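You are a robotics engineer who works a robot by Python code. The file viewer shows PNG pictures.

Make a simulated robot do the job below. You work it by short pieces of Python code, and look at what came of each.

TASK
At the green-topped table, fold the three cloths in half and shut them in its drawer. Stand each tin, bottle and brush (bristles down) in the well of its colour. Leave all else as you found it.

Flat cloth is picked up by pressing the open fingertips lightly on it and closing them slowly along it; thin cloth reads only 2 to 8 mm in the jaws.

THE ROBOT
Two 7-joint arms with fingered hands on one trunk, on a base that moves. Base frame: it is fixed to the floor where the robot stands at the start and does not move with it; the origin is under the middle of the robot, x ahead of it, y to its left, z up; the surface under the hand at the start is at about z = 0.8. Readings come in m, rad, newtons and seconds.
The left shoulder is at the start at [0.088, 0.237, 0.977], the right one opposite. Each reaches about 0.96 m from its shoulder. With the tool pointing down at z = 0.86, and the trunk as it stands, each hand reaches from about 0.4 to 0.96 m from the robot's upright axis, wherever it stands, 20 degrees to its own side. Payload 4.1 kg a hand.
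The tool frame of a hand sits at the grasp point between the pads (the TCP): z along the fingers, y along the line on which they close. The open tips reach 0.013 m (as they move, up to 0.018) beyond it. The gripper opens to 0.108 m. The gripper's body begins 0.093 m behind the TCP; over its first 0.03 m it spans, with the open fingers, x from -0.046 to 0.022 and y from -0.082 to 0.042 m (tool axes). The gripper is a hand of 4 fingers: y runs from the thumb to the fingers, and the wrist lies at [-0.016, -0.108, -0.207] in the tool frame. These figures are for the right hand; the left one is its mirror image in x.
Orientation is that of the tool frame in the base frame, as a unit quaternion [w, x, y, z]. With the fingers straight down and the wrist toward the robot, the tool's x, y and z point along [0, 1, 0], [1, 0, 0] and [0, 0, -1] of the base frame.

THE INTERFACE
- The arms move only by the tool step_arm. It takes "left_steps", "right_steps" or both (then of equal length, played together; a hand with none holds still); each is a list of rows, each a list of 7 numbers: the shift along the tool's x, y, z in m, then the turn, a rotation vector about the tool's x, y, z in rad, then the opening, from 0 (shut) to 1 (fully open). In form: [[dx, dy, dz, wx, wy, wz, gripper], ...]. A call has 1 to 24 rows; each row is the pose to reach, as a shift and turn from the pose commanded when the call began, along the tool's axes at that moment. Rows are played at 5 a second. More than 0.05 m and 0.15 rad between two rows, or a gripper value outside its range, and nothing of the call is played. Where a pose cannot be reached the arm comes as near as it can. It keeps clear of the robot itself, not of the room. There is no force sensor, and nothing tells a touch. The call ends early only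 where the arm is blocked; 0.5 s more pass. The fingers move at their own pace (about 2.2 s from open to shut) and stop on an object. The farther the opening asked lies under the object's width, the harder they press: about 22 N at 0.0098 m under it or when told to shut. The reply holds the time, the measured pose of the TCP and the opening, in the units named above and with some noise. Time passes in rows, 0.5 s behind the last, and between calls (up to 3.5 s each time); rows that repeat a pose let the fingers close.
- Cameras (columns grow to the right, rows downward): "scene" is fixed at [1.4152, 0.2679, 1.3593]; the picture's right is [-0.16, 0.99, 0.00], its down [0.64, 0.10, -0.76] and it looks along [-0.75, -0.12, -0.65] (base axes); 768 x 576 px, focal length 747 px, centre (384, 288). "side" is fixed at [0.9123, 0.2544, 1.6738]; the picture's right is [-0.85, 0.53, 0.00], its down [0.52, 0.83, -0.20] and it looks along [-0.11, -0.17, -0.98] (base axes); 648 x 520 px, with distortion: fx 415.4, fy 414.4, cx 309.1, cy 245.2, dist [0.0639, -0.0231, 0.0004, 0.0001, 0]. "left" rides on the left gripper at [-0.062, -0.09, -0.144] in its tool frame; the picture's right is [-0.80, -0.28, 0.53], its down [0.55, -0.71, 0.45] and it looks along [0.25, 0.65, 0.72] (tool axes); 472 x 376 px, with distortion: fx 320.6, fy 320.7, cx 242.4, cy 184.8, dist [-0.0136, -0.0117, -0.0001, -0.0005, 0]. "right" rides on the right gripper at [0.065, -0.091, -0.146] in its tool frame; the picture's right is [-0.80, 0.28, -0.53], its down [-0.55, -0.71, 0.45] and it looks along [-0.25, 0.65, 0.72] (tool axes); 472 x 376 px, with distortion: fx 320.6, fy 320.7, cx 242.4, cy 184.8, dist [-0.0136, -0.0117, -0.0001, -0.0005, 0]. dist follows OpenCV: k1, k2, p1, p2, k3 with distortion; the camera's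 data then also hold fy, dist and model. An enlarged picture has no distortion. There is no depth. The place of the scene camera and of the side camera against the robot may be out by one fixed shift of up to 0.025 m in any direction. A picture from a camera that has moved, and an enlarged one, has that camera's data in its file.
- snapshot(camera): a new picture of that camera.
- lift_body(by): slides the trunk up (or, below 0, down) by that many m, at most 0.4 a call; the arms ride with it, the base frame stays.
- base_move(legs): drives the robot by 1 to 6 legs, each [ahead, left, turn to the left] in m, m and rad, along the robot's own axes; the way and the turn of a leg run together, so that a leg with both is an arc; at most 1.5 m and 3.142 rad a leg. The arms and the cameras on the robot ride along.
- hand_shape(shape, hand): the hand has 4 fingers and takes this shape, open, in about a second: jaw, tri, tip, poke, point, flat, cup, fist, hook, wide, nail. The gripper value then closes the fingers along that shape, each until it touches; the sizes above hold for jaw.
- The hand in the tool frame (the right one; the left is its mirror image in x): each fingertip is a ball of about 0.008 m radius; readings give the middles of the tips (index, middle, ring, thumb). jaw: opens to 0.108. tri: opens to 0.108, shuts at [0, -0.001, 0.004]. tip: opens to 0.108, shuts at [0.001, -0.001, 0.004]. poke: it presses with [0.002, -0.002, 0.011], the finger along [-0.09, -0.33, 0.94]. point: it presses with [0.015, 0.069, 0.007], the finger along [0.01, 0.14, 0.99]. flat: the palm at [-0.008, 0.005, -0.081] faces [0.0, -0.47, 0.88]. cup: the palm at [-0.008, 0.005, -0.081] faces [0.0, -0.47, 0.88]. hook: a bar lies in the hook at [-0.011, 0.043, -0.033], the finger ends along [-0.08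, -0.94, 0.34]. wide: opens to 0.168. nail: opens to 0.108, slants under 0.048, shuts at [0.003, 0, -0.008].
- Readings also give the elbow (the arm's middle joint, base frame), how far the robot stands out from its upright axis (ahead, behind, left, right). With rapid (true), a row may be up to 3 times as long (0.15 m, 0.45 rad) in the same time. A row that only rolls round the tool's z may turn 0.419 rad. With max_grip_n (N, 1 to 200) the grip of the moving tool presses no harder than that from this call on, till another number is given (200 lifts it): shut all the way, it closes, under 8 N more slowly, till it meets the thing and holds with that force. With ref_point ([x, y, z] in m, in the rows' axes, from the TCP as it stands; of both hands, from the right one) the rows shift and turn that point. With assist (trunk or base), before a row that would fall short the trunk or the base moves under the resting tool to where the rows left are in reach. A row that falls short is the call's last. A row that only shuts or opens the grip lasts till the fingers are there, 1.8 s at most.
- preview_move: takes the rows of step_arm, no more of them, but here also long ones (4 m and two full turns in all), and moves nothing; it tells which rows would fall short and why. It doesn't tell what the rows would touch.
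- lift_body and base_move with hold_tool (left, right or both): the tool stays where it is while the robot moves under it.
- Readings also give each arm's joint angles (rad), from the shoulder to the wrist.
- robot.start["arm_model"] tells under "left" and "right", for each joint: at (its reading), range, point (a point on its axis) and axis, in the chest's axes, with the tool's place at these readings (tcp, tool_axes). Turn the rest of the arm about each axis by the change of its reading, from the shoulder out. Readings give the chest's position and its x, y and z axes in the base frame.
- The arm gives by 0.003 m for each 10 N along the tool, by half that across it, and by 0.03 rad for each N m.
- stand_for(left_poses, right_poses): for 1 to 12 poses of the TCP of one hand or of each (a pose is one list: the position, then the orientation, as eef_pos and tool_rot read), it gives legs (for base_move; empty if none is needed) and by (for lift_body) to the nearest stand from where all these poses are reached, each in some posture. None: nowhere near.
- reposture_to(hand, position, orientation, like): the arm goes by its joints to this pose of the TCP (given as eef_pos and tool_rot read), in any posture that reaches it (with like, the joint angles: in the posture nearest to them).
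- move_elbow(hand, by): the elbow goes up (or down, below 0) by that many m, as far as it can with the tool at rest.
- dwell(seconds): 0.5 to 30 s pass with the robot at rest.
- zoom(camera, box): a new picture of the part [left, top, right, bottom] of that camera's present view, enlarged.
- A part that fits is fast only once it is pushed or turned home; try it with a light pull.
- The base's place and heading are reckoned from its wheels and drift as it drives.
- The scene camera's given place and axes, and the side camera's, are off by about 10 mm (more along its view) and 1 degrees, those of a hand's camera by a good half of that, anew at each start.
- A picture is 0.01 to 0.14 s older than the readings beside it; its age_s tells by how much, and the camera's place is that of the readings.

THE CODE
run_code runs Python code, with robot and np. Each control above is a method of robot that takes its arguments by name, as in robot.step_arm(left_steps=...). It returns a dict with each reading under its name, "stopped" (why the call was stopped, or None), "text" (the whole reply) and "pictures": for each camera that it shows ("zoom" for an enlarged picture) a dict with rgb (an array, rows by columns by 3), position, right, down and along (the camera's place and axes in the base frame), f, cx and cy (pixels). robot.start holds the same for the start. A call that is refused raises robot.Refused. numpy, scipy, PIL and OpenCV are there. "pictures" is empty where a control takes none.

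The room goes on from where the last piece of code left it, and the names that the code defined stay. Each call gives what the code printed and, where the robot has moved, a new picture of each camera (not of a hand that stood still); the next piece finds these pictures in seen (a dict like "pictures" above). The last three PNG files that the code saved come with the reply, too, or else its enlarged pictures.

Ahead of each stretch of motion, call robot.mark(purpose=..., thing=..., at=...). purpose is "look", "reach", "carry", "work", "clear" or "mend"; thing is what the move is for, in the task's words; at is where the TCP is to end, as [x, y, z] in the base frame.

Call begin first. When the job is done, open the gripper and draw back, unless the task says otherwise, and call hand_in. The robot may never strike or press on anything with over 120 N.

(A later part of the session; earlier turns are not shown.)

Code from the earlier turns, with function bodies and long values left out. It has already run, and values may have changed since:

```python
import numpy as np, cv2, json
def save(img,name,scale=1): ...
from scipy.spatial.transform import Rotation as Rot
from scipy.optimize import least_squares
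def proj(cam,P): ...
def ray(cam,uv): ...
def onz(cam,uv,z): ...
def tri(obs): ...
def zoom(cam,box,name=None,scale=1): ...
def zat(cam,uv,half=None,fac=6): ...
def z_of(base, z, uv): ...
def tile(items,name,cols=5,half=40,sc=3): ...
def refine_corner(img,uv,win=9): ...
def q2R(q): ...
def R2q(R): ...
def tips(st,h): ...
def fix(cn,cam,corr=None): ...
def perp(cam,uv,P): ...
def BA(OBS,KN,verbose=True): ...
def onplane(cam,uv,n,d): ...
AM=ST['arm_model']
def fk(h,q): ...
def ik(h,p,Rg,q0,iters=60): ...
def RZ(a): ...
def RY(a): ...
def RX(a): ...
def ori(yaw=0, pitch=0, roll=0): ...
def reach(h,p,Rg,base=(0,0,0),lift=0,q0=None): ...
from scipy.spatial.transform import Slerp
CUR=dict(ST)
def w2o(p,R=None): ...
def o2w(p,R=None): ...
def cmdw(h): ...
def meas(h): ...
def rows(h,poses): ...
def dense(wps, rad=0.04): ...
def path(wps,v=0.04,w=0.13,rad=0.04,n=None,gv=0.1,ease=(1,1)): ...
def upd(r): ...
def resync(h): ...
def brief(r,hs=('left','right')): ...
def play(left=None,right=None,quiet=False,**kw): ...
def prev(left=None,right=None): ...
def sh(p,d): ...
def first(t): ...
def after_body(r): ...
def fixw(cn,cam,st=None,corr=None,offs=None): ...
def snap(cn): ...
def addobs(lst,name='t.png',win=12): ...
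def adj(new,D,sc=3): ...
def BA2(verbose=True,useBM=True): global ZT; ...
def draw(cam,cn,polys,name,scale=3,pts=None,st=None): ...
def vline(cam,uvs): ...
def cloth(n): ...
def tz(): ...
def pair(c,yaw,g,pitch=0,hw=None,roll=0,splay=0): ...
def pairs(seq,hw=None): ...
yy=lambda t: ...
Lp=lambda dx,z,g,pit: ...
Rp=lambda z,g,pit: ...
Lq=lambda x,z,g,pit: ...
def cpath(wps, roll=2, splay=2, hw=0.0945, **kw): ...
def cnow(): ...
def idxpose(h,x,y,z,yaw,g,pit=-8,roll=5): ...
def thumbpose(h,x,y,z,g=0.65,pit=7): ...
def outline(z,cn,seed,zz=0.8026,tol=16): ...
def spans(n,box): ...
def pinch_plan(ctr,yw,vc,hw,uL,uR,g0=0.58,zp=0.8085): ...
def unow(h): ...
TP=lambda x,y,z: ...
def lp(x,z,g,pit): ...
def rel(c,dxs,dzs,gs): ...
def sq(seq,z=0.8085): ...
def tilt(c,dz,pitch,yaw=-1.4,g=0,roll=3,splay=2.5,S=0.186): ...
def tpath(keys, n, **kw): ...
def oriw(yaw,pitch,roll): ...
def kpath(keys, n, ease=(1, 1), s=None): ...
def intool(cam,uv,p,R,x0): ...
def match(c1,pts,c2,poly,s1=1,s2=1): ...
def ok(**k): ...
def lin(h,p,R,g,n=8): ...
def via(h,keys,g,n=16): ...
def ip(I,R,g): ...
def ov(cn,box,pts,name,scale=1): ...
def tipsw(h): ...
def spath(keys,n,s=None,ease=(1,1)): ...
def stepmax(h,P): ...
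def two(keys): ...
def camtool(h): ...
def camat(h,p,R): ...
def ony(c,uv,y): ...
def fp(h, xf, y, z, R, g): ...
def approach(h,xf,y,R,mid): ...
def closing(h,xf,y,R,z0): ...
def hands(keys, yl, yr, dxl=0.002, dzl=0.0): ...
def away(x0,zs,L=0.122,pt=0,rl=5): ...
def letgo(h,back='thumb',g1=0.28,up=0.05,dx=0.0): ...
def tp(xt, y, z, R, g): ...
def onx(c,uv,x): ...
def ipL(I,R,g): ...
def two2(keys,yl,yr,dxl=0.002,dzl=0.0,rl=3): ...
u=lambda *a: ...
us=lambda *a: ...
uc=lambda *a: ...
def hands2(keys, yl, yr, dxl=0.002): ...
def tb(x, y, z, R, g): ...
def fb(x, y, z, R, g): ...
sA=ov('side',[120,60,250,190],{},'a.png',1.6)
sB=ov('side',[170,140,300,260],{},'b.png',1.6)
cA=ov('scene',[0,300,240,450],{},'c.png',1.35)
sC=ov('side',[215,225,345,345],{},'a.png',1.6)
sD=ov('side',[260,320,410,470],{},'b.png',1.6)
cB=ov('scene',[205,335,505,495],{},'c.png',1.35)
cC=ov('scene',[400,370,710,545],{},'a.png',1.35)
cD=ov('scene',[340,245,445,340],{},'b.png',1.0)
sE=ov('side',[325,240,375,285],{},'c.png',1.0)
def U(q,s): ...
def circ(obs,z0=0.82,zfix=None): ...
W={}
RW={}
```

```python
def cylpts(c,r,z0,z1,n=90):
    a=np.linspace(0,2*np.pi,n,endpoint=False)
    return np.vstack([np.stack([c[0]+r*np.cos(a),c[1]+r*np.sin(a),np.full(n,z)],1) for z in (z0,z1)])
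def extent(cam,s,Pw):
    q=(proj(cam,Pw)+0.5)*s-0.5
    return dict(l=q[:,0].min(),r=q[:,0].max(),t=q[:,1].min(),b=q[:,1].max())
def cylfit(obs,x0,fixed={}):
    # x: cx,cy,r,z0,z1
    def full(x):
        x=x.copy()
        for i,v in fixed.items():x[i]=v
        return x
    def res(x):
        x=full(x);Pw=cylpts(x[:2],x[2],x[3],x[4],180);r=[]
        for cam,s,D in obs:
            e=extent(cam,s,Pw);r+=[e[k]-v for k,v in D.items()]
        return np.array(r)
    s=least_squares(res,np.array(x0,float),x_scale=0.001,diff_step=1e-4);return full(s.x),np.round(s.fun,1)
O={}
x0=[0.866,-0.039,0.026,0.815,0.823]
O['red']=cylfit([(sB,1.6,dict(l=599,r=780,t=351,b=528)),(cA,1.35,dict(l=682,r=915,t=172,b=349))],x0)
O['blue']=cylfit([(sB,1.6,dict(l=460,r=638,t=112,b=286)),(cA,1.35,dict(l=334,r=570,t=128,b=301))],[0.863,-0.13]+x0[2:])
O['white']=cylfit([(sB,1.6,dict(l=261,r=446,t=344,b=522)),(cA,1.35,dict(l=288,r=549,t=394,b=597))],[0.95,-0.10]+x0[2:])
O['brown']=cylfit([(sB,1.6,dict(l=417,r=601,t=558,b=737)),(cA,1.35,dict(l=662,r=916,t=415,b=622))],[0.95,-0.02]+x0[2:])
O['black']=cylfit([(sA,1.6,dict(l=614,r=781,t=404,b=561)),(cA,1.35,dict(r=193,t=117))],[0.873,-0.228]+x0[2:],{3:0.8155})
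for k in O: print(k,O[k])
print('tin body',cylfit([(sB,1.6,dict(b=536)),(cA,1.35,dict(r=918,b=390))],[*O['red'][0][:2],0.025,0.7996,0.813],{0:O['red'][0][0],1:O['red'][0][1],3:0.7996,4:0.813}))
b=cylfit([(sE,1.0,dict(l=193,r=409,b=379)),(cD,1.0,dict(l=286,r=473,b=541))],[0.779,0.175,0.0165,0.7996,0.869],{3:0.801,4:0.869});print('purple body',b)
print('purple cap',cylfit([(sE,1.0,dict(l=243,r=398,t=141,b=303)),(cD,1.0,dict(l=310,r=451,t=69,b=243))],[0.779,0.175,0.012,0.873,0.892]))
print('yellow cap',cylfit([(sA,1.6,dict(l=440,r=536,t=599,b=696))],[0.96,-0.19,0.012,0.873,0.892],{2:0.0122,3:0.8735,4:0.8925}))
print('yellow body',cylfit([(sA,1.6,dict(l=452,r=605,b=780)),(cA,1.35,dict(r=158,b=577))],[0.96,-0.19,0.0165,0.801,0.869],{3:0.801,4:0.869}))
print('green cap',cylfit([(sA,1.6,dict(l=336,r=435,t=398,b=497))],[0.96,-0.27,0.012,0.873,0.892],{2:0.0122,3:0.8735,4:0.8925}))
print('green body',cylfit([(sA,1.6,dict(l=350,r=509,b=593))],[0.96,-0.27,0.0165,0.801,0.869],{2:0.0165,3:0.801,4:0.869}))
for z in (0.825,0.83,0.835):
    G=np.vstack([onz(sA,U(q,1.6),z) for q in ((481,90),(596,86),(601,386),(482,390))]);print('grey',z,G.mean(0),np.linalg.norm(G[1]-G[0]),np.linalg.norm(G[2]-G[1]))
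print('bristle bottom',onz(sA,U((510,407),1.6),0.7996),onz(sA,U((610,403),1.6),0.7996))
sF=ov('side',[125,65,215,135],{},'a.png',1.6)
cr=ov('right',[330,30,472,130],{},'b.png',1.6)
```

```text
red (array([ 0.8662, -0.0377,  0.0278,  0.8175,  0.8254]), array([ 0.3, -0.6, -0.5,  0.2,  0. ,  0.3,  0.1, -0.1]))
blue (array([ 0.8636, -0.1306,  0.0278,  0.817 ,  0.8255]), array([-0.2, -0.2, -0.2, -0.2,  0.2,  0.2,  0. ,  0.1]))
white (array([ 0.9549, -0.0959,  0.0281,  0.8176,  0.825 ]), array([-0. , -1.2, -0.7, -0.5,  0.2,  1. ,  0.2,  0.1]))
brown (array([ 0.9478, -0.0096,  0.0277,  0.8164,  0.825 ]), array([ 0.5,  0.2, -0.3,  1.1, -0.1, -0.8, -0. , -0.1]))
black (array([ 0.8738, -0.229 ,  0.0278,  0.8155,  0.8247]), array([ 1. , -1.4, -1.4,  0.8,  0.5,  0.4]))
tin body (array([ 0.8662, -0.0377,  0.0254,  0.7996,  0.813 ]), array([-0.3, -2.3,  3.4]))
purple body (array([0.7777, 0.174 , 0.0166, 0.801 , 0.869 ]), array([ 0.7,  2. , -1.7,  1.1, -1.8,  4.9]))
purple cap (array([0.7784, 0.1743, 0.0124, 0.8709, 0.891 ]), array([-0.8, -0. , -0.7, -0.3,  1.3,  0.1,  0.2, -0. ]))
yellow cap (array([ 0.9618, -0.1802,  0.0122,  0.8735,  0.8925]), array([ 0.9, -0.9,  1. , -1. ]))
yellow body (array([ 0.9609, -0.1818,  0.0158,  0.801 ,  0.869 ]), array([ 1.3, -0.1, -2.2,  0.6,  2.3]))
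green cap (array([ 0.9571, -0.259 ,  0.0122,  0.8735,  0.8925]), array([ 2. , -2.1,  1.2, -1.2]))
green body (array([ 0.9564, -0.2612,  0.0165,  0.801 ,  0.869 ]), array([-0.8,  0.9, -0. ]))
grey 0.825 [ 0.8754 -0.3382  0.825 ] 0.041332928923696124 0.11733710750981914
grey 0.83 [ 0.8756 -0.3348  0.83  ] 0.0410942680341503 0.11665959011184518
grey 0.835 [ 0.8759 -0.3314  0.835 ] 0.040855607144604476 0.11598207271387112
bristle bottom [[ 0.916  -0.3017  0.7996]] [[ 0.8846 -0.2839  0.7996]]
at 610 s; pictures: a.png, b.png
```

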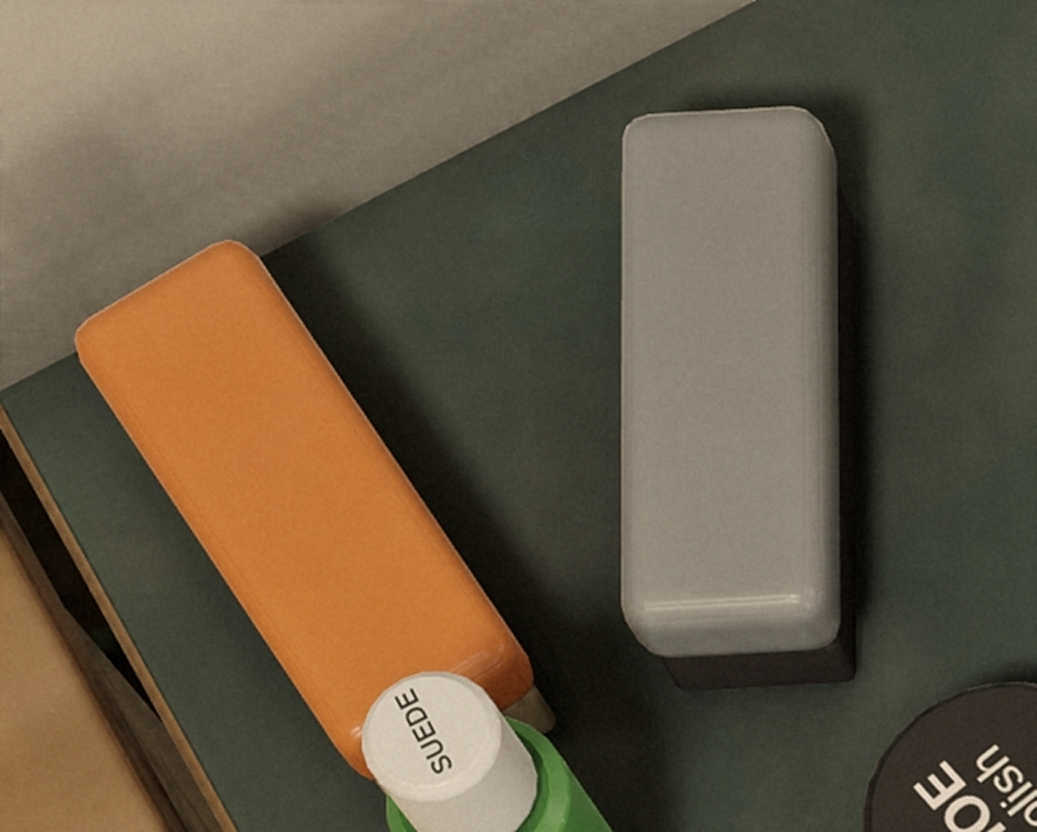

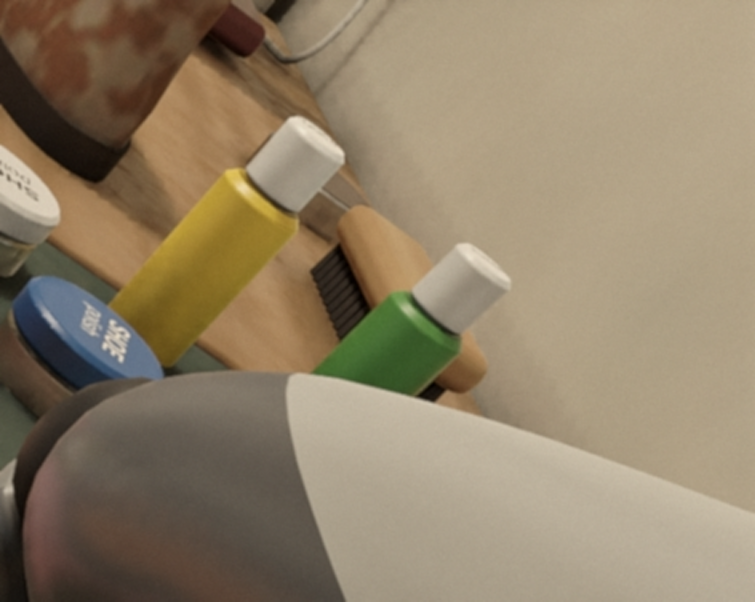

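```python
poses=[('red',(0.866,-0.038,0.825),0),('Wred',(0.893,0.258,0.838),15),('white',(0.955,-0.096,0.825),0),('Wwhite',(0.889,0.087,0.838),5),('black',(0.874,-0.229,0.825),-10),('Wblack',(0.897,0.43,0.838),25),('green',(0.957,-0.26,0.865),-10),('Wgreen',(0.9735,0.179,0.877),10),('hi',(0.95,0.0,0.99),0),('grey',(0.876,-0.335,0.828),-31),('Wgrey',(0.976,0.28,0.84),-1.3),('orange',(0.965,-0.36,0.828),3),('Worange',(0.979,0.408,0.84),-1.3)]
qf=np.array(CUR['right_joint angles']);qn=qf.copy();qn[4]+=np.pi;qn[5]*=-1;qn[6]+=np.pi
rg=np.array(AM['right']['range'])
for base,cz in (((0.22,0.22,0),1.05),((0.22,0.28,0),1.0),((0.22,0.25,0),1.138)):
  for nm,q0 in (('flip',np.array([1.4,0.9,-1.5,1.5,-1.8,0.9,-2.0])),('norm',np.array([1.1,0.7,-1.3,1.6,0.8,-1.1,1.2]))):
    print(base,cz,nm)
    for k,p,yw in poses:
        q,e,Pj=reach('right',p,ori(yw),base,cz-0.968,q0)
        print('   ',k,'e %.4f'%e,q.round(2),'marg %.2f'%np.minimum(q-rg[:,0],rg[:,1]-q).min(),'elbow',Pj[3].round(2),'wrist',Pj[5].round(2))
```

```text
t [ 0.76 -0.05  1.03]
    Wred e 0.0001 [ 1.34  0.57 -1.26  1.82  0.81 -1.36  1.3 ] marg 0.65 elbow [ 0.68 -0.11  1.01] wrist [0.79 0.21 1.04]
    white e 0.0000 [ 1.12  1.15 -1.18  1.78  0.95 -1.06  1.03] marg 0.73 elbow [ 0.56 -0.3   1.04] wrist [ 0.85 -0.11  1.03]
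    Wwhite e 0.0001 [ 1.21  0.93 -1.21  2.03  0.82 -1.34  1.33] marg 0.48 elbow [ 0.62 -0.24  1.02] wrist [0.78 0.06 1.04]
    black e 0.0000 [ 0.95  1.48 -1.13  1.95  0.95 -0.97  1.12] marg 0.56 elbow [ 0.46 -0.37  1.08] wrist [ 0.76 -0.23  1.03]
    Wblack e 0.0000 [ 1.47  0.19 -1.29  1.4   0.87 -1.24  1.15] marg 0.59 elbow [0.69 0.05 1.02] wrist [0.81 0.37 1.04]
    green e 0.0000 [ 1.11  1.33 -1.14  1.61  1.14 -0.99  0.85] marg 0.90 elbow [ 0.51 -0.34  1.07] wrist [ 0.85 -0.26  1.07]
    Wgreen e 0.0000 [ 1.38  0.67 -1.22  1.63  0.94 -1.28  1.13] marg 0.73 elbow [ 0.68 -0.14  1.05] wrist [0.87 0.14 1.08]
    hi e 0.0000 [ 1.42  1.06 -1.09  1.81  1.15 -1.39  1.07] marg 0.62 elbow [ 0.61 -0.25  1.11] wrist [ 0.84 -0.02  1.2 ]
    grey e 0.0000 [ 0.98  1.53 -1.2   1.8   0.96 -1.02  1.31] marg 0.72 elbow [ 0.45 -0.37  1.09] wrist [ 0.77 -0.29  1.03]
    Wgrey e 0.0002 [ 1.41  0.38 -1.26  1.41  0.82 -1.39  1.38] marg 0.61 elbow [ 0.69 -0.03  1.02] wrist [0.87 0.27 1.05]
    orange e 0.0001 [ 1.11  1.32 -1.18  1.25  1.56 -0.8   0.15] marg 1.21 elbow [ 0.52 -0.34  1.07] wrist [ 0.86 -0.38  1.03]
    Worange e 0.0000 [ 1.54  0.02 -1.29  0.95  0.86 -1.32  1.33] marg 0.42 elbow [0.67 0.11 1.03] wrist [0.87 0.39 1.05]
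(0.22, 0.28, 0) 1.0 flip
    red e 0.0000 [ 1.52  1.4  -1.51  1.76 -1.82  0.92 -2.31] marg 0.69 elbow [ 0.52 -0.27  1.11] wrist [ 0.76 -0.05  1.03]
    Wred e 0.0000 [ 1.68  0.79 -1.48  1.56 -1.86  1.04 -2.14] marg 0.86 elbow [ 0.66 -0.08  1.11] wrist [0.79 0.21 1.04]
    white e 0.0000 [ 1.44  1.29 -1.47  1.35 -1.62  0.85 -2.69] marg 0.31 elbow [ 0.55 -0.25  1.08] wrist [ 0.85 -0.11  1.03]
    Wwhite e 0.0000 [ 1.61  1.14 -1.51  1.71 -1.86  1.01 -2.18] marg 0.81 elbow [ 0.59 -0.2   1.11] wrist [0.78 0.06 1.04]
    black e 0.0000 [ 1.37  1.58 -1.51  1.47 -1.58  0.79 -2.7 ] marg 0.31 elbow [ 0.45 -0.3   1.1 ] wrist [ 0.76 -0.23  1.03]
    Wblack e 0.0000 [ 1.73  0.4  -1.44  1.2  -1.81  1.02 -2.3 ] marg 0.71 elbow [0.69 0.06 1.09] wrist [0.81 0.37 1.04]
    green e 0.0224 [ 1.39  1.41 -1.4   1.16 -1.57  0.89 -2.81] marg 0.19 elbow [ 0.51 -0.28  1.09] wrist [ 0.84 -0.24  1.07]
    Wgreen e 0.0000 [ 1.66  0.85 -1.45  1.3  -1.73  1.03 -2.42] marg 0.58 elbow [ 0.65 -0.11  1.11] wrist [0.87 0.14 1.08]
    hi e 0.0000 [ 1.73  1.2  -1.41  1.33 -1.59  1.17 -2.59] marg 0.41 elbow [ 0.57 -0.2   1.15] wrist [ 0.84 -0.02  1.2 ]
    grey e 0.0001 [ 1.38  1.58 -1.54  1.27 -1.65  0.87 -2.5 ] marg 0.50 elbow [ 0.45 -0.3   1.1 ] wrist [ 0.77 -0.29  1.03]
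    Wgrey e 0.0001 [ 1.71  0.58 -1.49  1.17 -1.87  1.14 -2.06] marg 0.87 elbow [ 0.69 -0.01  1.1 ] wrist [0.87 0.27 1.05]
    orange e 0.1997 [ 1.4   1.55 -1.5   1.57 -2.32  0.72 -2.  ] marg 0.54 elbow [ 0.46 -0.3   1.1 ] wrist [ 0.77 -0.21  1.  ]
    Worange e 0.0000 [ 1.76  0.25 -1.46  0.81 -1.86  1.17 -2.1 ] marg 0.65 elbow [0.69 0.12 1.08] wrist [0.87 0.39 1.05]
(0.22, 0.28, 0) 1.0 norm
    red e 0.0001 [ 1.1   1.36 -1.11  2.12  0.98 -1.16  1.15] marg 0.39 elbow [ 0.51 -0.29  1.03] wrist [ 0.76 -0.05  1.03]
    Wred e 0.0001 [ 1.36  0.73 -1.2   1.92  0.92 -1.37  1.24] marg 0.59 elbow [ 0.67 -0.1   1.  ] wrist [0.79 0.21 1.04]
    white e 0.0000 [ 1.17  1.26 -1.14  1.74  1.11 -1.04  0.87] marg 0.77 elbow [ 0.54 -0.26  1.02] wrist [ 0.85 -0.11  1.03]
    Wwhite e 0.0000 [ 1.24  1.09 -1.14  2.07  0.96 -1.31  1.22] marg 0.44 elbow [ 0.59 -0.22  1.01] wrist [0.78 0.06 1.04]
    black e 0.0000 [ 0.96  1.57 -1.04  1.87  1.15 -0.95  0.9 ] marg 0.65 elbow [ 0.43 -0.32  1.05] wrist [ 0.76 -0.23  1.03]
    Wblack e 0.0000 [ 1.49  0.36 -1.24  1.58  0.94 -1.3   1.14] marg 0.71 elbow [0.7  0.05 1.  ] wrist [0.81 0.37 1.04]
    green e 0.0001 [ 1.18  1.38 -1.11  1.48  1.3  -1.02  0.64] marg 0.99 elbow [ 0.51 -0.29  1.05] wrist [ 0.85 -0.26  1.07]
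    Wgreen e 0.0001 [ 1.41  0.81 -1.17  1.69  1.05 -1.29  1.05] marg 0.72 elbow [ 0.66 -0.12  1.03] wrist [0.87 0.14 1.08]
    hi e 0.0001 [ 1.47  1.16 -1.05  1.74  1.27 -1.39  0.93] marg 0.62 elbow [ 0.58 -0.22  1.09] wrist [ 0.84 -0.02  1.2 ]
    grey e 0.0001 [ 1.03  1.58 -1.16  1.67  1.12 -1.    1.09] marg 0.84 elbow [ 0.43 -0.32  1.06] wrist [ 0.77 -0.29  1.03]
    Wgrey e 0.0001 [ 1.44  0.54 -1.22  1.54  0.89 -1.43  1.33] marg 0.58 elbow [ 0.69 -0.02  1.  ] wrist [0.87 0.27 1.05]
    orange e 0.0002 [ 1.19  1.29 -1.12  0.99  1.7  -0.94 -0.13] marg 0.96 elbow [ 0.53 -0.27  1.03] wrist [ 0.86 -0.38  1.03]
    Worange e 0.0001 [ 1.55  0.22 -1.24  1.21  0.89 -1.42  1.34] marg 0.59 elbow [0.69 0.1  1.01] wrist [0.87 0.39 1.05]
(0.22, 0.25, 0) 1.138 flip
    red e 0.0000 [ 1.36  1.22 -1.6   1.74 -2.14  0.8  -2.01] marg 0.72 elbow [ 0.56 -0.27  1.19] wrist [ 0.76 -0.05  1.03]
    Wred e 0.0000 [ 1.53  0.62 -1.58  1.49 -2.1   0.93 -1.97] marg 0.76 elbow [ 0.69 -0.07  1.17] wrist [0.79 0.21 1.04]
    white e 0.0000 [ 1.3   1.15 -1.54  1.33 -1.83  0.66 -2.48] marg 0.52 elbow [ 0.58 -0.26  1.16] wrist [ 0.85 -0.11  1.03]
    Wwhite e 0.0000 [ 1.46  0.97 -1.59  1.67 -2.13  0.9  -1.94] marg 0.73 elbow [ 0.63 -0.2   1.19] wrist [0.78 0.06 1.04]
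    black e 0.0000 [ 1.23  1.44 -1.6   1.48 -1.84  0.58 -2.41] marg 0.60 elbow [ 0.49 -0.32  1.19] wrist [ 0.76 -0.23  1.03]
    Wblack e 0.0001 [ 1.57  0.23 -1.52  1.07 -1.98  0.89 -2.21] marg 0.63 elbow [0.69 0.07 1.15] wrist [0.81 0.37 1.04]
    green e 0.0000 [ 1.23  1.3  -1.49  1.11 -1.53  0.66 -2.82] marg 0.18 elbow [ 0.53 -0.3   1.17] wrist [ 0.85 -0.26  1.07]
    Wgreen e 0.0000 [ 1.51  0.71 -1.52  1.27 -1.92  0.89 -2.26] marg 0.75 elbow [ 0.68 -0.11  1.18] wrist [0.87 0.14 1.08]
    hi e 0.0000 [ 1.58  1.13 -1.49  1.46 -1.77  0.99 -2.36] marg 0.64 elbow [ 0.59 -0.23  1.24] wrist [ 0.84 -0.02  1.2 ]
    grey e 0.0000 [ 1.22  1.46 -1.61  1.3  -1.84  0.67 -2.22] marg 0.78 elbow [ 0.48 -0.33  1.19] wrist [ 0.77 -0.29  1.03]
    Wgrey e 0.0000 [ 1.55  0.42 -1.56  1.07 -2.03  1.01 -1.94] marg 0.82 elbow [0.7  0.   1.16] wrist [0.87 0.27 1.05]
    orange e 0.1174 [ 1.13  1.38 -1.55  1.27 -2.17  0.34 -2.3 ] marg 0.69 elbow [ 0.5  -0.32  1.16] wrist [ 0.78 -0.29  0.98]
    Worange e 0.0002 [ 1.59  0.06 -1.5   0.62 -1.98  1.03 -2.06] marg 0.46 elbow [0.68 0.14 1.13] wrist [0.87 0.39 1.05]
(0.22, 0.25, 0) 1.138 norm
    red e 0.0000 [ 0.92  1.19 -1.23  2.04  0.64 -1.06  1.3 ] marg 0.47 elbow [ 0.53 -0.3   1.08] wrist [ 0.76 -0.05  1.03]
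    Wred e 0.0000 [ 1.19  0.59 -1.34  1.8   0.66 -1.25  1.31] marg 0.72 elbow [ 0.66 -0.1   1.05] wrist [0.79 0.21 1.04]
    white e 0.0000 [ 1.    1.12 -1.23  1.69  0.83 -0.9   1.04] marg 0.83 elbow [ 0.55 -0.28  1.09] wrist [ 0.85 -0.11  1.03]
    Wwhite e 0.0000 [ 1.06  0.94 -1.27  1.98  0.65 -1.21  1.33] marg 0.54 elbow [ 0.6  -0.23  1.07] wrist [0.78 0.06 1.04]
    black e 0.0000 [ 0.82  1.42 -1.19  1.83  0.8  -0.8   1.15] marg 0.68 elbow [ 0.46 -0.34  1.13] wrist [ 0.76 -0.23  1.03]
    Wblack e 0.0000 [ 1.33  0.22 -1.37  1.42  0.74 -1.15  1.18] marg 0.62 elbow [0.68 0.05 1.06] wrist [0.81 0.37 1.04]
    green e 0.0000 [ 1.    1.29 -1.19  1.51  1.06 -0.82  0.85] marg 1.00 elbow [ 0.51 -0.31  1.13] wrist [ 0.85 -0.26  1.07]
    Wgreen e 0.0000 [ 1.24  0.69 -1.27  1.63  0.81 -1.16  1.15] marg 0.85 elbow [ 0.66 -0.13  1.08] wrist [0.87 0.14 1.08]
    hi e 0.0002 [ 1.27  1.1  -1.14  1.84  1.02 -1.25  1.1 ] marg 0.67 elbow [ 0.59 -0.25  1.16] wrist [ 0.84 -0.02  1.2 ]
    grey e 0.0000 [ 0.79  1.44 -1.15  1.66  0.83 -0.88  1.32] marg 0.85 elbow [ 0.45 -0.34  1.13] wrist [ 0.77 -0.29  1.03]
    Wgrey e 0.0000 [ 1.27  0.39 -1.32  1.4   0.7  -1.29  1.4 ] marg 0.72 elbow [ 0.68 -0.02  1.06] wrist [0.87 0.27 1.05]
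    orange e 0.0000 [ 1.03  1.22 -1.23  1.06  1.67 -0.67 -0.03] marg 1.03 elbow [ 0.54 -0.3   1.12] wrist [ 0.86 -0.38  1.03]
    Worange e 0.0002 [ 1.39  0.06 -1.34  1.    0.74 -1.24  1.38] marg 0.46 elbow [0.67 0.12 1.06] wrist [0.87 0.39 1.05]
at 610 s; pictures: none, as the robot has not moved
```

```python
RP=ori(-15,22,0)
p0,R0,g0=cmdw('left')
KL=[(p0,R0,g0),((0.335,0.15,0.838),ori(-8,18,-2),0.0),((0.255,0.085,0.80),RP,0.0),((0.240,0.052,0.745),RP,0.0),((0.246,0.045,0.724),RP,0.0)]
L1=spath(KL,13,s=[0,0.125,0.23,0.30,0.335])
p0,R0,g0=cmdw('right')
KR=[(p0,R0,g0),((0.41,-0.07,0.875),oriw(-6,4,3),0.3),((0.42,-0.19,0.97),oriw(-10,0,0),0.68)]
R1=spath(KR,13,s=[0,0.09,0.24])
L2=spath([L1[-1],((0.505,0.039,0.724),RP,0.0)],11)
t=prev(left=L1+L2,right=R1+[R1[-1]]*len(L2));print(t[:700])
q=np.array(CUR['left_joint angles'])
for p,R,g in (L1+L2)[::3]:
    q,e,Pj=reach('left',p,R,(-0.096,0.19,0),1.138-0.968,q);print(p.round(3),'%.4f'%e,q.round(2),'elbow',Pj[3].round(2),'wrist',Pj[5].round(2))
```

```text
left hand would fall short: row 9, 10, 11, 12, 13, 14 (row 9: the arm would meet the robot's body; short by 0.023 m and 0.0 rad; another posture of the arm reaches the last pose; with assist the robot looks for a place from which the rows are in reach)
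left fingertips at the last pose, as now bent (base frame): [[0.518, 0.031, 0.725], [0.523, 0.048, 0.726], [0.525, 0.066, 0.729], [0.493, 0.046, 0.716]]
right fingertips at the last pose, as now bent (base frame): [[0.435, -0.183, 0.967], [0.434, -0.201, 0.967], [0.43, -0.218, 0.971], [0.406, -0.186, 0.968]]
[0.438 0.198 0.842] 0.0000 [ 1.2   0.65 -1.69  2.29  0.16 -1.67  2.01] elbow [0.34 0.56 1.05] wrist [0.28 0.23 1.01]
[0.361 0.165 0.84 ] 0.0000 [ 1.17  0.5  -1.77  2.4   0.08 -1.88  2.04] elbow [0.35 0.51 1.02] wrist [0.2  0.21 1.  ]
[0.284 0.115 0.823] 0.0000 [ 1.61  0.13 -2.16  2.44  0.32 -1.94  2.65] elbow [0.37 0.34 1.13] wrist [0.12 0.17 0.98]
[0.243 0.064 0.769] 0.0000 [ 1.66 -0.15 -2.22  2.28  0.45 -1.92  2.83] elbow [0.33 0.24 1.12] wrist [0.08 0.13 0.92]
[0.246 0.045 0.724] 0.0000 [ 1.6  -0.22 -2.29  2.13  0.43 -1.85  2.83] elbow [0.32 0.22 1.09] wrist [0.08 0.11 0.88]
[0.307 0.044 0.724] 0.0001 [ 1.65 -0.13 -2.31  2.06  0.38 -1.69  2.78] elbow [0.34 0.25 1.11] wrist [0.14 0.11 0.88]
[0.389 0.042 0.724] 0.0002 [ 1.69 -0.04 -2.34  1.92  0.32 -1.46  2.73] elbow [0.35 0.28 1.14] wrist [0.22 0.1  0.88]
[0.472 0.04  0.724] 0.0002 [ 1.7   0.03 -2.37  1.74  0.29 -1.23  2.67] elbow [0.36 0.3  1.15] wrist [0.3  0.1  0.88]
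at 610 s; pictures: scene, side
```

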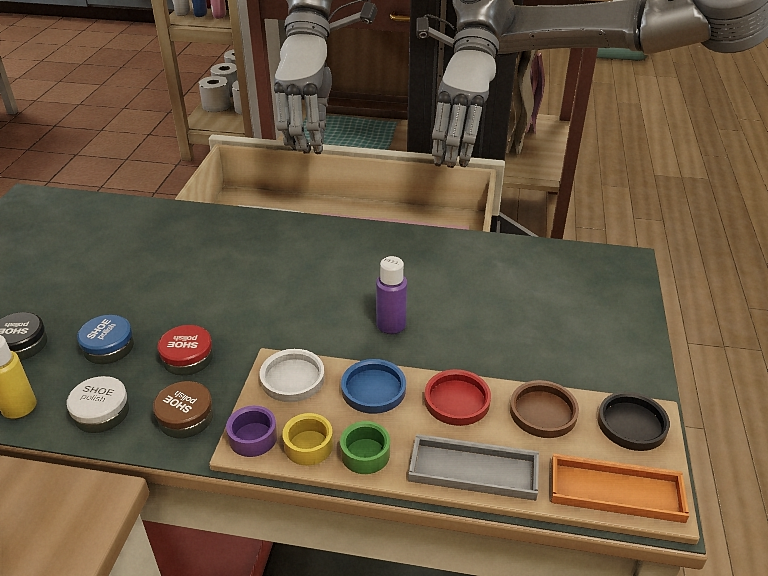

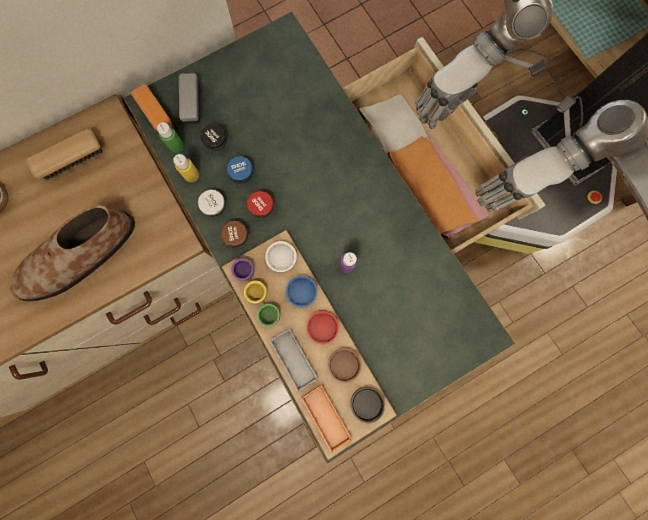

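```python
def trial(h,RP,y,z,xs,xe,other=None):
    p0,R0,g0=cmdw(h)
    Rm=Slerp([0,1],Rot.from_matrix([R0,RP]))(0.55).as_matrix()
    K=[(p0,R0,g0),((0.335,(p0[1]+y)/2,0.838),Rm,0.0),((xs+0.012,y,0.803),RP,0.0),((xs-0.004,y,z+0.02),RP,0.0),((xs,y,z),RP,0.0)]
    A=spath(K,12,s=[0,0.115,0.20,0.26,0.285]);B=spath([A[-1],((xe,y-0.006,z),RP,0.0)],11)
    return A,B
for RPa in ((0,10,0),(0,10,15),(0,20,20),(10,10,10),(-10,15,15),(0,5,0)):
    A,B=trial('right',ori(*RPa),0.02,0.724,0.243,0.505);print('right',RPa,ok(right=A+B))
for RPa,y in (((-15,22,0),0.2),((-30,20,0),0.2),((0,20,-15),0.2),((-15,10,-15),0.07),((0,10,-20),0.07),((0,10,0),0.07)):
    A,B=trial('left',ori(*RPa),y,0.735 if y>0.15 else 0.724,0.275 if y>0.15 else 0.243,0.545 if y>0.15 else 0.505);print('left',RPa,y,ok(left=A+B,right=R1+[R1[-1]]*10))
```

```text
right (0, 10, 0) right hand would fall short: row 4, 5, 6, 7, 8, 9, 10, 11, 12, 13 (row 4: joint 4 at its end (1 is at the shoulder); short by 0.008 m and 0.0 rad; ano
right (0, 10, 15) right hand would fall short: row 4, 5, 6, 7, 8, 9, 10, 11, 12, 13 (row 4: joint 4 at its end (1 is at the shoulder); short by 0.014 m and 0.017 rad; a
right (0, 20, 20) right hand would fall short: row 4, 5, 6, 7, 8, 9, 10, 11, 12, 13, 14 (row 4: joint 4 at its end (1 is at the shoulder); short by 0.025 m and 0.052 ra
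right (10, 10, 10) right hand would fall short: row 5, 6, 7, 8, 9, 10, 11, 12, 13 (row 5: joint 4 at its end (1 is at the shoulder); short by 0.025 m and 0.035 rad; anot
right (-10, 15, 15) right hand would fall short: row 4, 5, 6, 7, 8, 9, 10, 11, 12, 13, 14, 15, 16, 17, 18, 19, 20, 21, 22, 23 (row 4: joint 4 at its end (1 is at the shou
right (0, 5, 0) right hand would fall short: row 5, 6, 7, 8, 9, 10, 11, 12, 13 (row 5: joint 4 at its end (1 is at the shoulder); short by 0.027 m and 0.017 rad; anot
left (-15, 22, 0) 0.2 OK
left (-30, 20, 0) 0.2 OK
left (0, 20, -15) 0.2 OK
left (-15, 10, -15) 0.07 OK
left (0, 10, -20) 0.07 OK
left (0, 10, 0) 0.07 OK
at 610 s; pictures: scene, side
```

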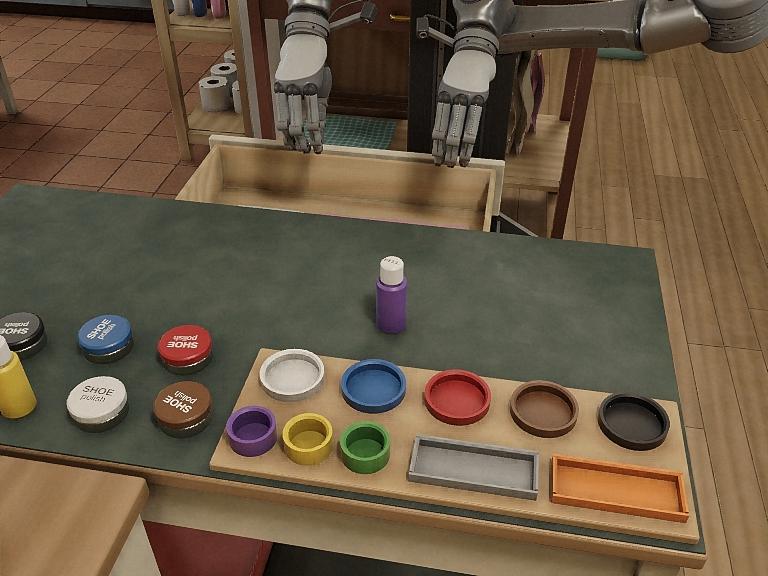

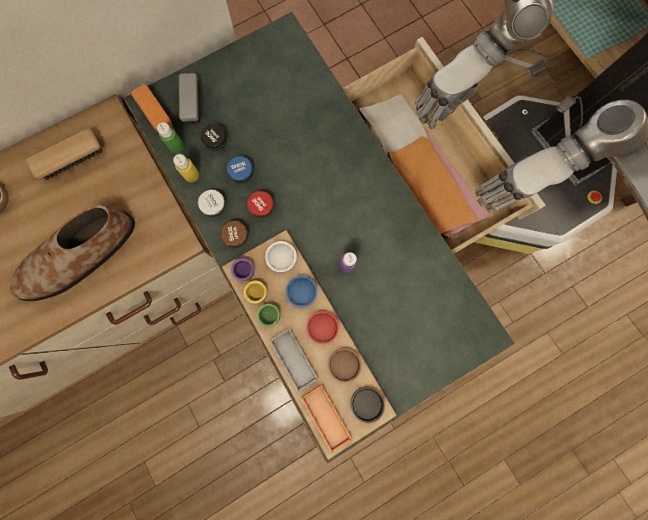

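```python
A,B=trial('left',ori(0,10,-3),0.056,0.713,0.240,0.495)
p0,R0,g0=cmdw('right')
KR=[(p0,R0,g0),((0.405,-0.075,0.865),oriw(-6,4,3),0.3),((0.43,-0.19,0.97),oriw(-10,0,0),0.68)]
R1=spath(KR,12,s=[0,0.09,0.24])
B=spath([A[-1],((0.30,0.0545,0.713),ori(0,12,-3),0),((0.495,0.050,0.714),ori(0,22,-3),0)],12,s=[0,0.06,0.255])
print(ok(left=A+B,right=R1+[R1[-1]]*12))
if ok(left=A+B,right=R1+[R1[-1]]*12)=='OK':
    robot.mark(purpose='reach',thing='drawer',at=[0.24,0.056,0.713])
    r=play(left=A,right=R1)
    cl=ov('left',[150,0,472,300],{'bar':(0.276,0.036,0.721)},'b.png',1.3)
    cs=ov('side',[355,60,545,250],{'bar':(0.276,0.036,0.721)},'a.png',1.5)
```

```text
OK
t 614.7 stopped None base [-0.096, 0.1903, 0.004] chest z 1.1379
  left [0.2376 0.0561 0.7111] err [-0.0024  0.0001 -0.0019] rot err [-0.001 -0.002 -0.002] w 0.0 elbow [0.333, 0.259, 1.065] q [1.506, -0.148, -2.145, 2.138, 0.607, -1.817, 2.88]
  right [ 0.4277 -0.1916  0.9703] err [-0.0023 -0.0016  0.0003] rot err [ 0.004  0.001 -0.003] w 0.0746 elbow [0.084, -0.389, 1.299] q [2.023, 1.733, -2.094, 2.131, -1.913, 0.904, -2.042]
at 615 s; pictures: scene, right, left, side, b.png, a.png
```

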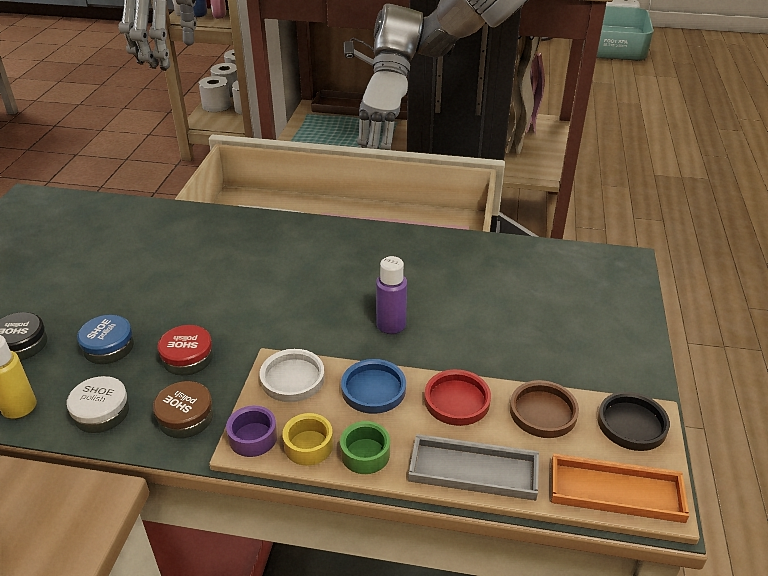

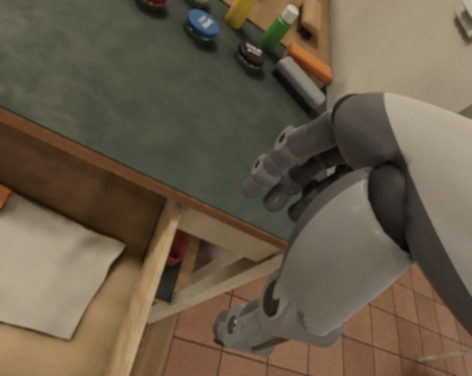

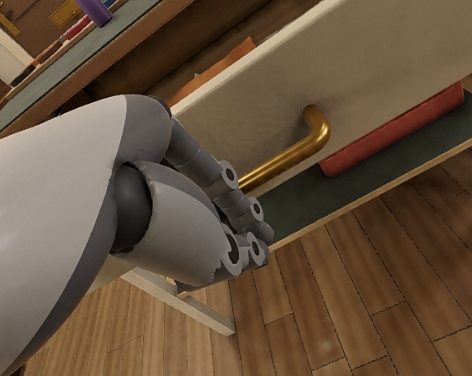

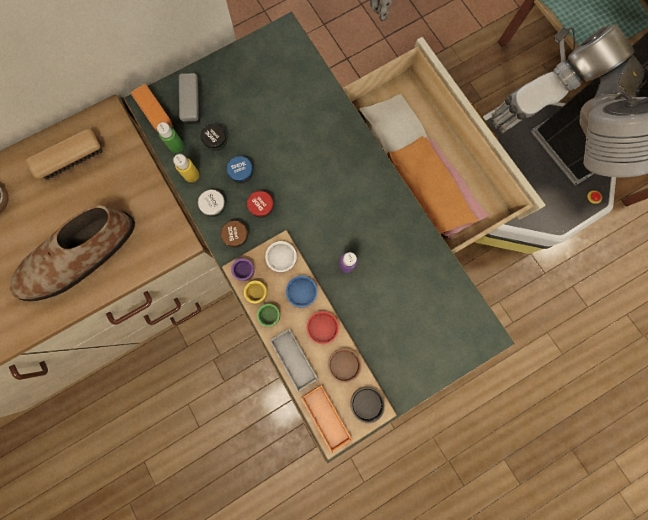

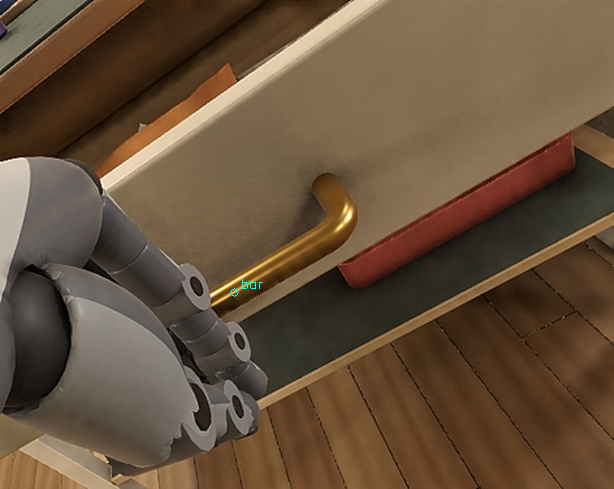

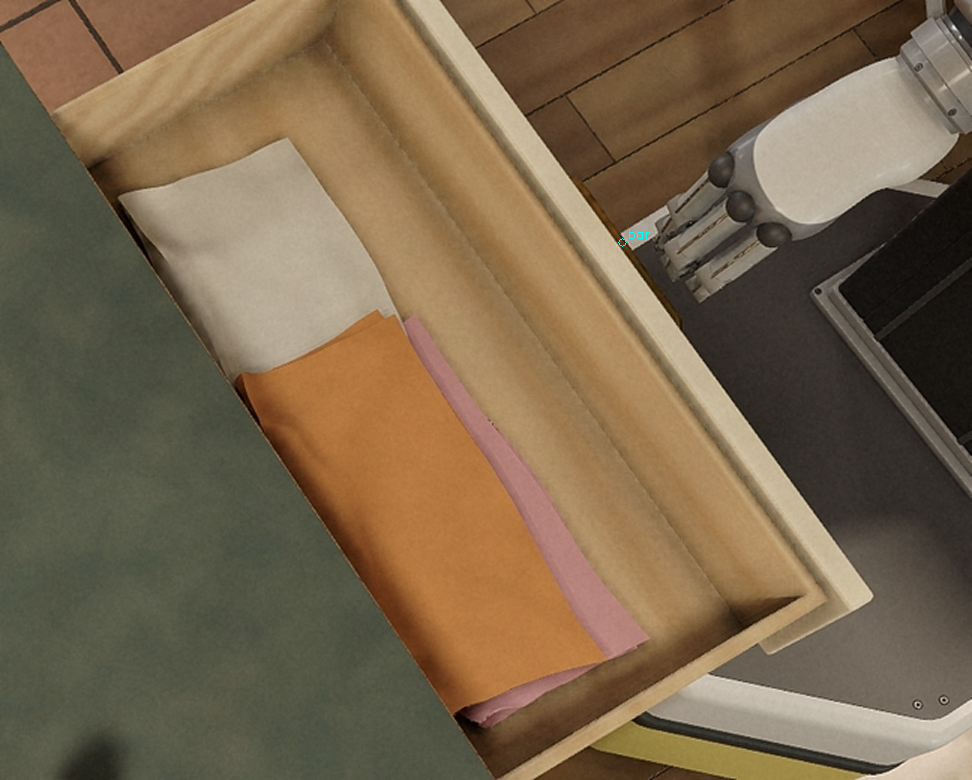

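```python
cw=ov('right',[0,220,150,350],{},'a.png',1.7)
cb=ov('right',[230,20,350,120],{},'b.png',1.9)
```

```text
at 618 s; pictures: a.png, b.png
```

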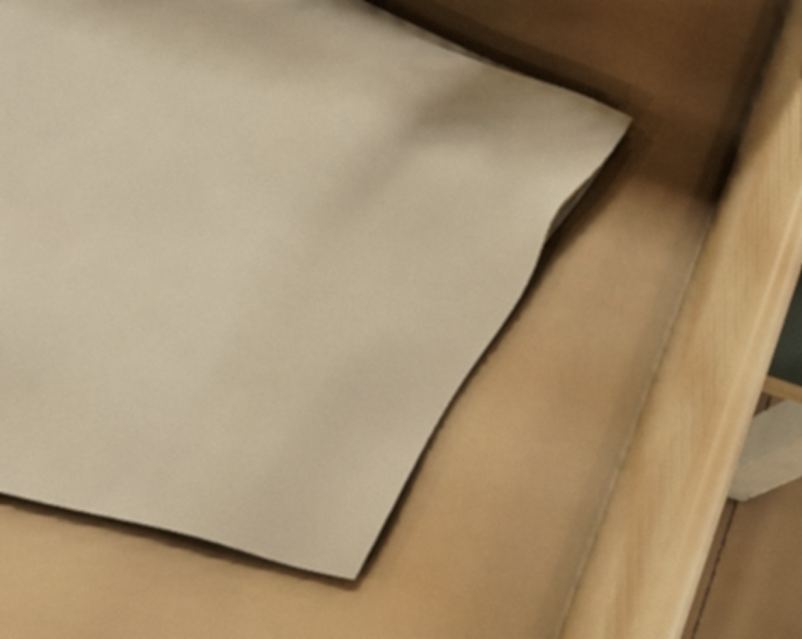

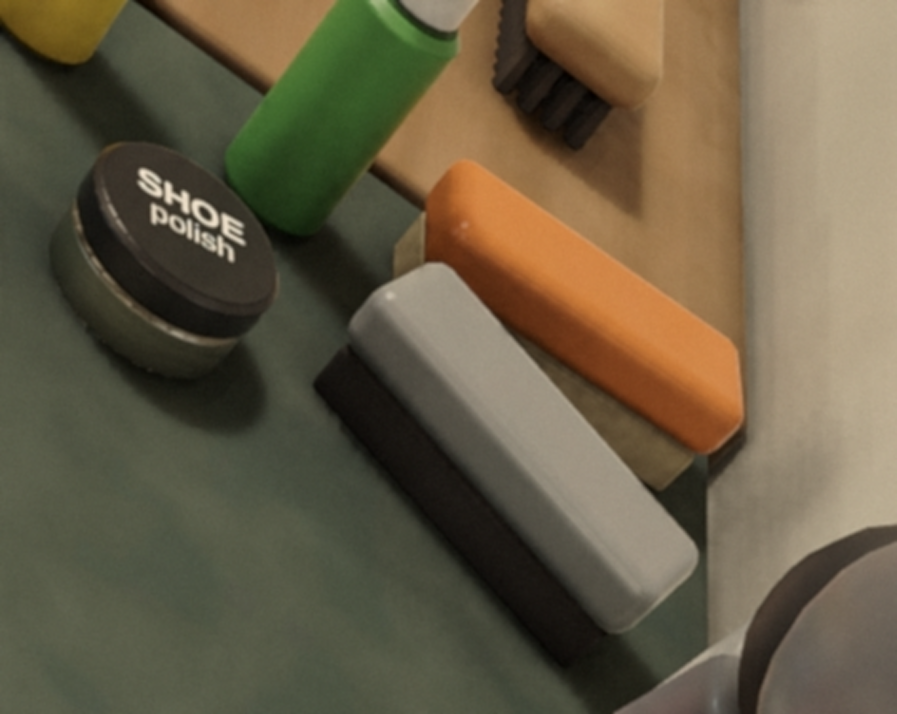

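```python
cs=ov('side',[355,85,425,150],{},'a.png',1.5)
print('corner',tri([(cs,us(611,107)),(cw,U((356,579),1.7))]))
print('fold end',tri([(cs,us(117,281)),(cw,U((631,119),1.7))]))
print('hem');match(cw,[(260,557),(150,526),(10,495)],cs,[(611,107),(680,205),(770,325),(870,480),(900,550),(950,655)],1.7,1.5)
print('side');match(cw,[(400,490),(450,405),(520,295),(555,218),(590,175)],cs,[(611,107),(540,135),(450,180),(340,215),(260,245),(170,260),(117,281)],1.7,1.5)
```

```text
corner (array([ 0.3926, -0.1435,  0.6889]), [0.0004007168241233667, 0.0004007168241233581])
fold end (array([ 0.5116, -0.1615,  0.7   ]), [0.0003067573066396501, 0.00030675730663972734])
hem
(260, 557) [ 0.3928 -0.1234  0.6889] 0.0004
(150, 526) [ 0.3935 -0.0999  0.6899] 0.0004
(10, 495) [ 0.3934 -0.0729  0.6892] 0.0001
side
(400, 490) [ 0.4122 -0.1451  0.6906] 0.0001
(450, 405) [ 0.4334 -0.1484  0.6871] 0.0001
(520, 295) [ 0.4622 -0.1536  0.6896] 0.0
(555, 218) [ 0.481  -0.1536  0.697 ] 0.0001
(590, 175) [ 0.4937 -0.1573  0.6996] 0.0002
at 620 s; pictures: a.png
```

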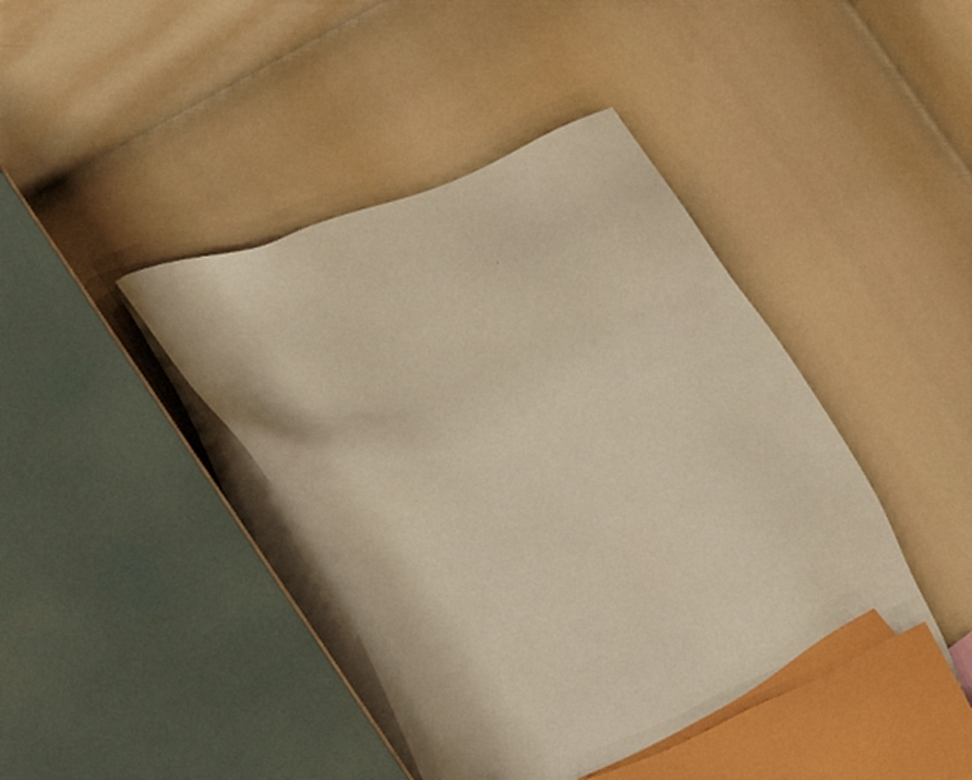

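```python
robot.mark(purpose='work',thing='drawer',at=[0.505,0.05,0.714])
B=spath([cmdw('left'),((0.30,0.0545,0.713),ori(0,12,-3),0),((0.495,0.050,0.714),ori(0,22,-3),0)],14,s=[0,0.06,0.255])
print(ok(left=B))
r=play(left=B)
print(tipsw('left'))
cl=ov('left',[150,0,472,300],{'bar':(0.529,0.036,0.721)},'b.png',1.5)
cr=ov('right',[0,100,300,300],{'bar':(0.529,0.036,0.721)},'c.png',1.5)
```

```text
OK
t 623.0 stopped None base [-0.096, 0.1903, 0.004] chest z 1.1378
  left [0.4926 0.0502 0.7126] err [-0.0024  0.0002 -0.0014] rot err [ 0.006 -0.002  0.002] w 0.0 elbow [0.362, 0.362, 1.048] q [1.388, 0.117, -2.058, 1.646, 0.271, -1.482, 2.405]
[[0.4986 0.0395 0.7115]
 [0.4933 0.0609 0.7107]
 [0.4962 0.0766 0.7129]
 [0.4908 0.0486 0.708 ]]
at 623 s; pictures: scene, left, side, b.png, c.png
```

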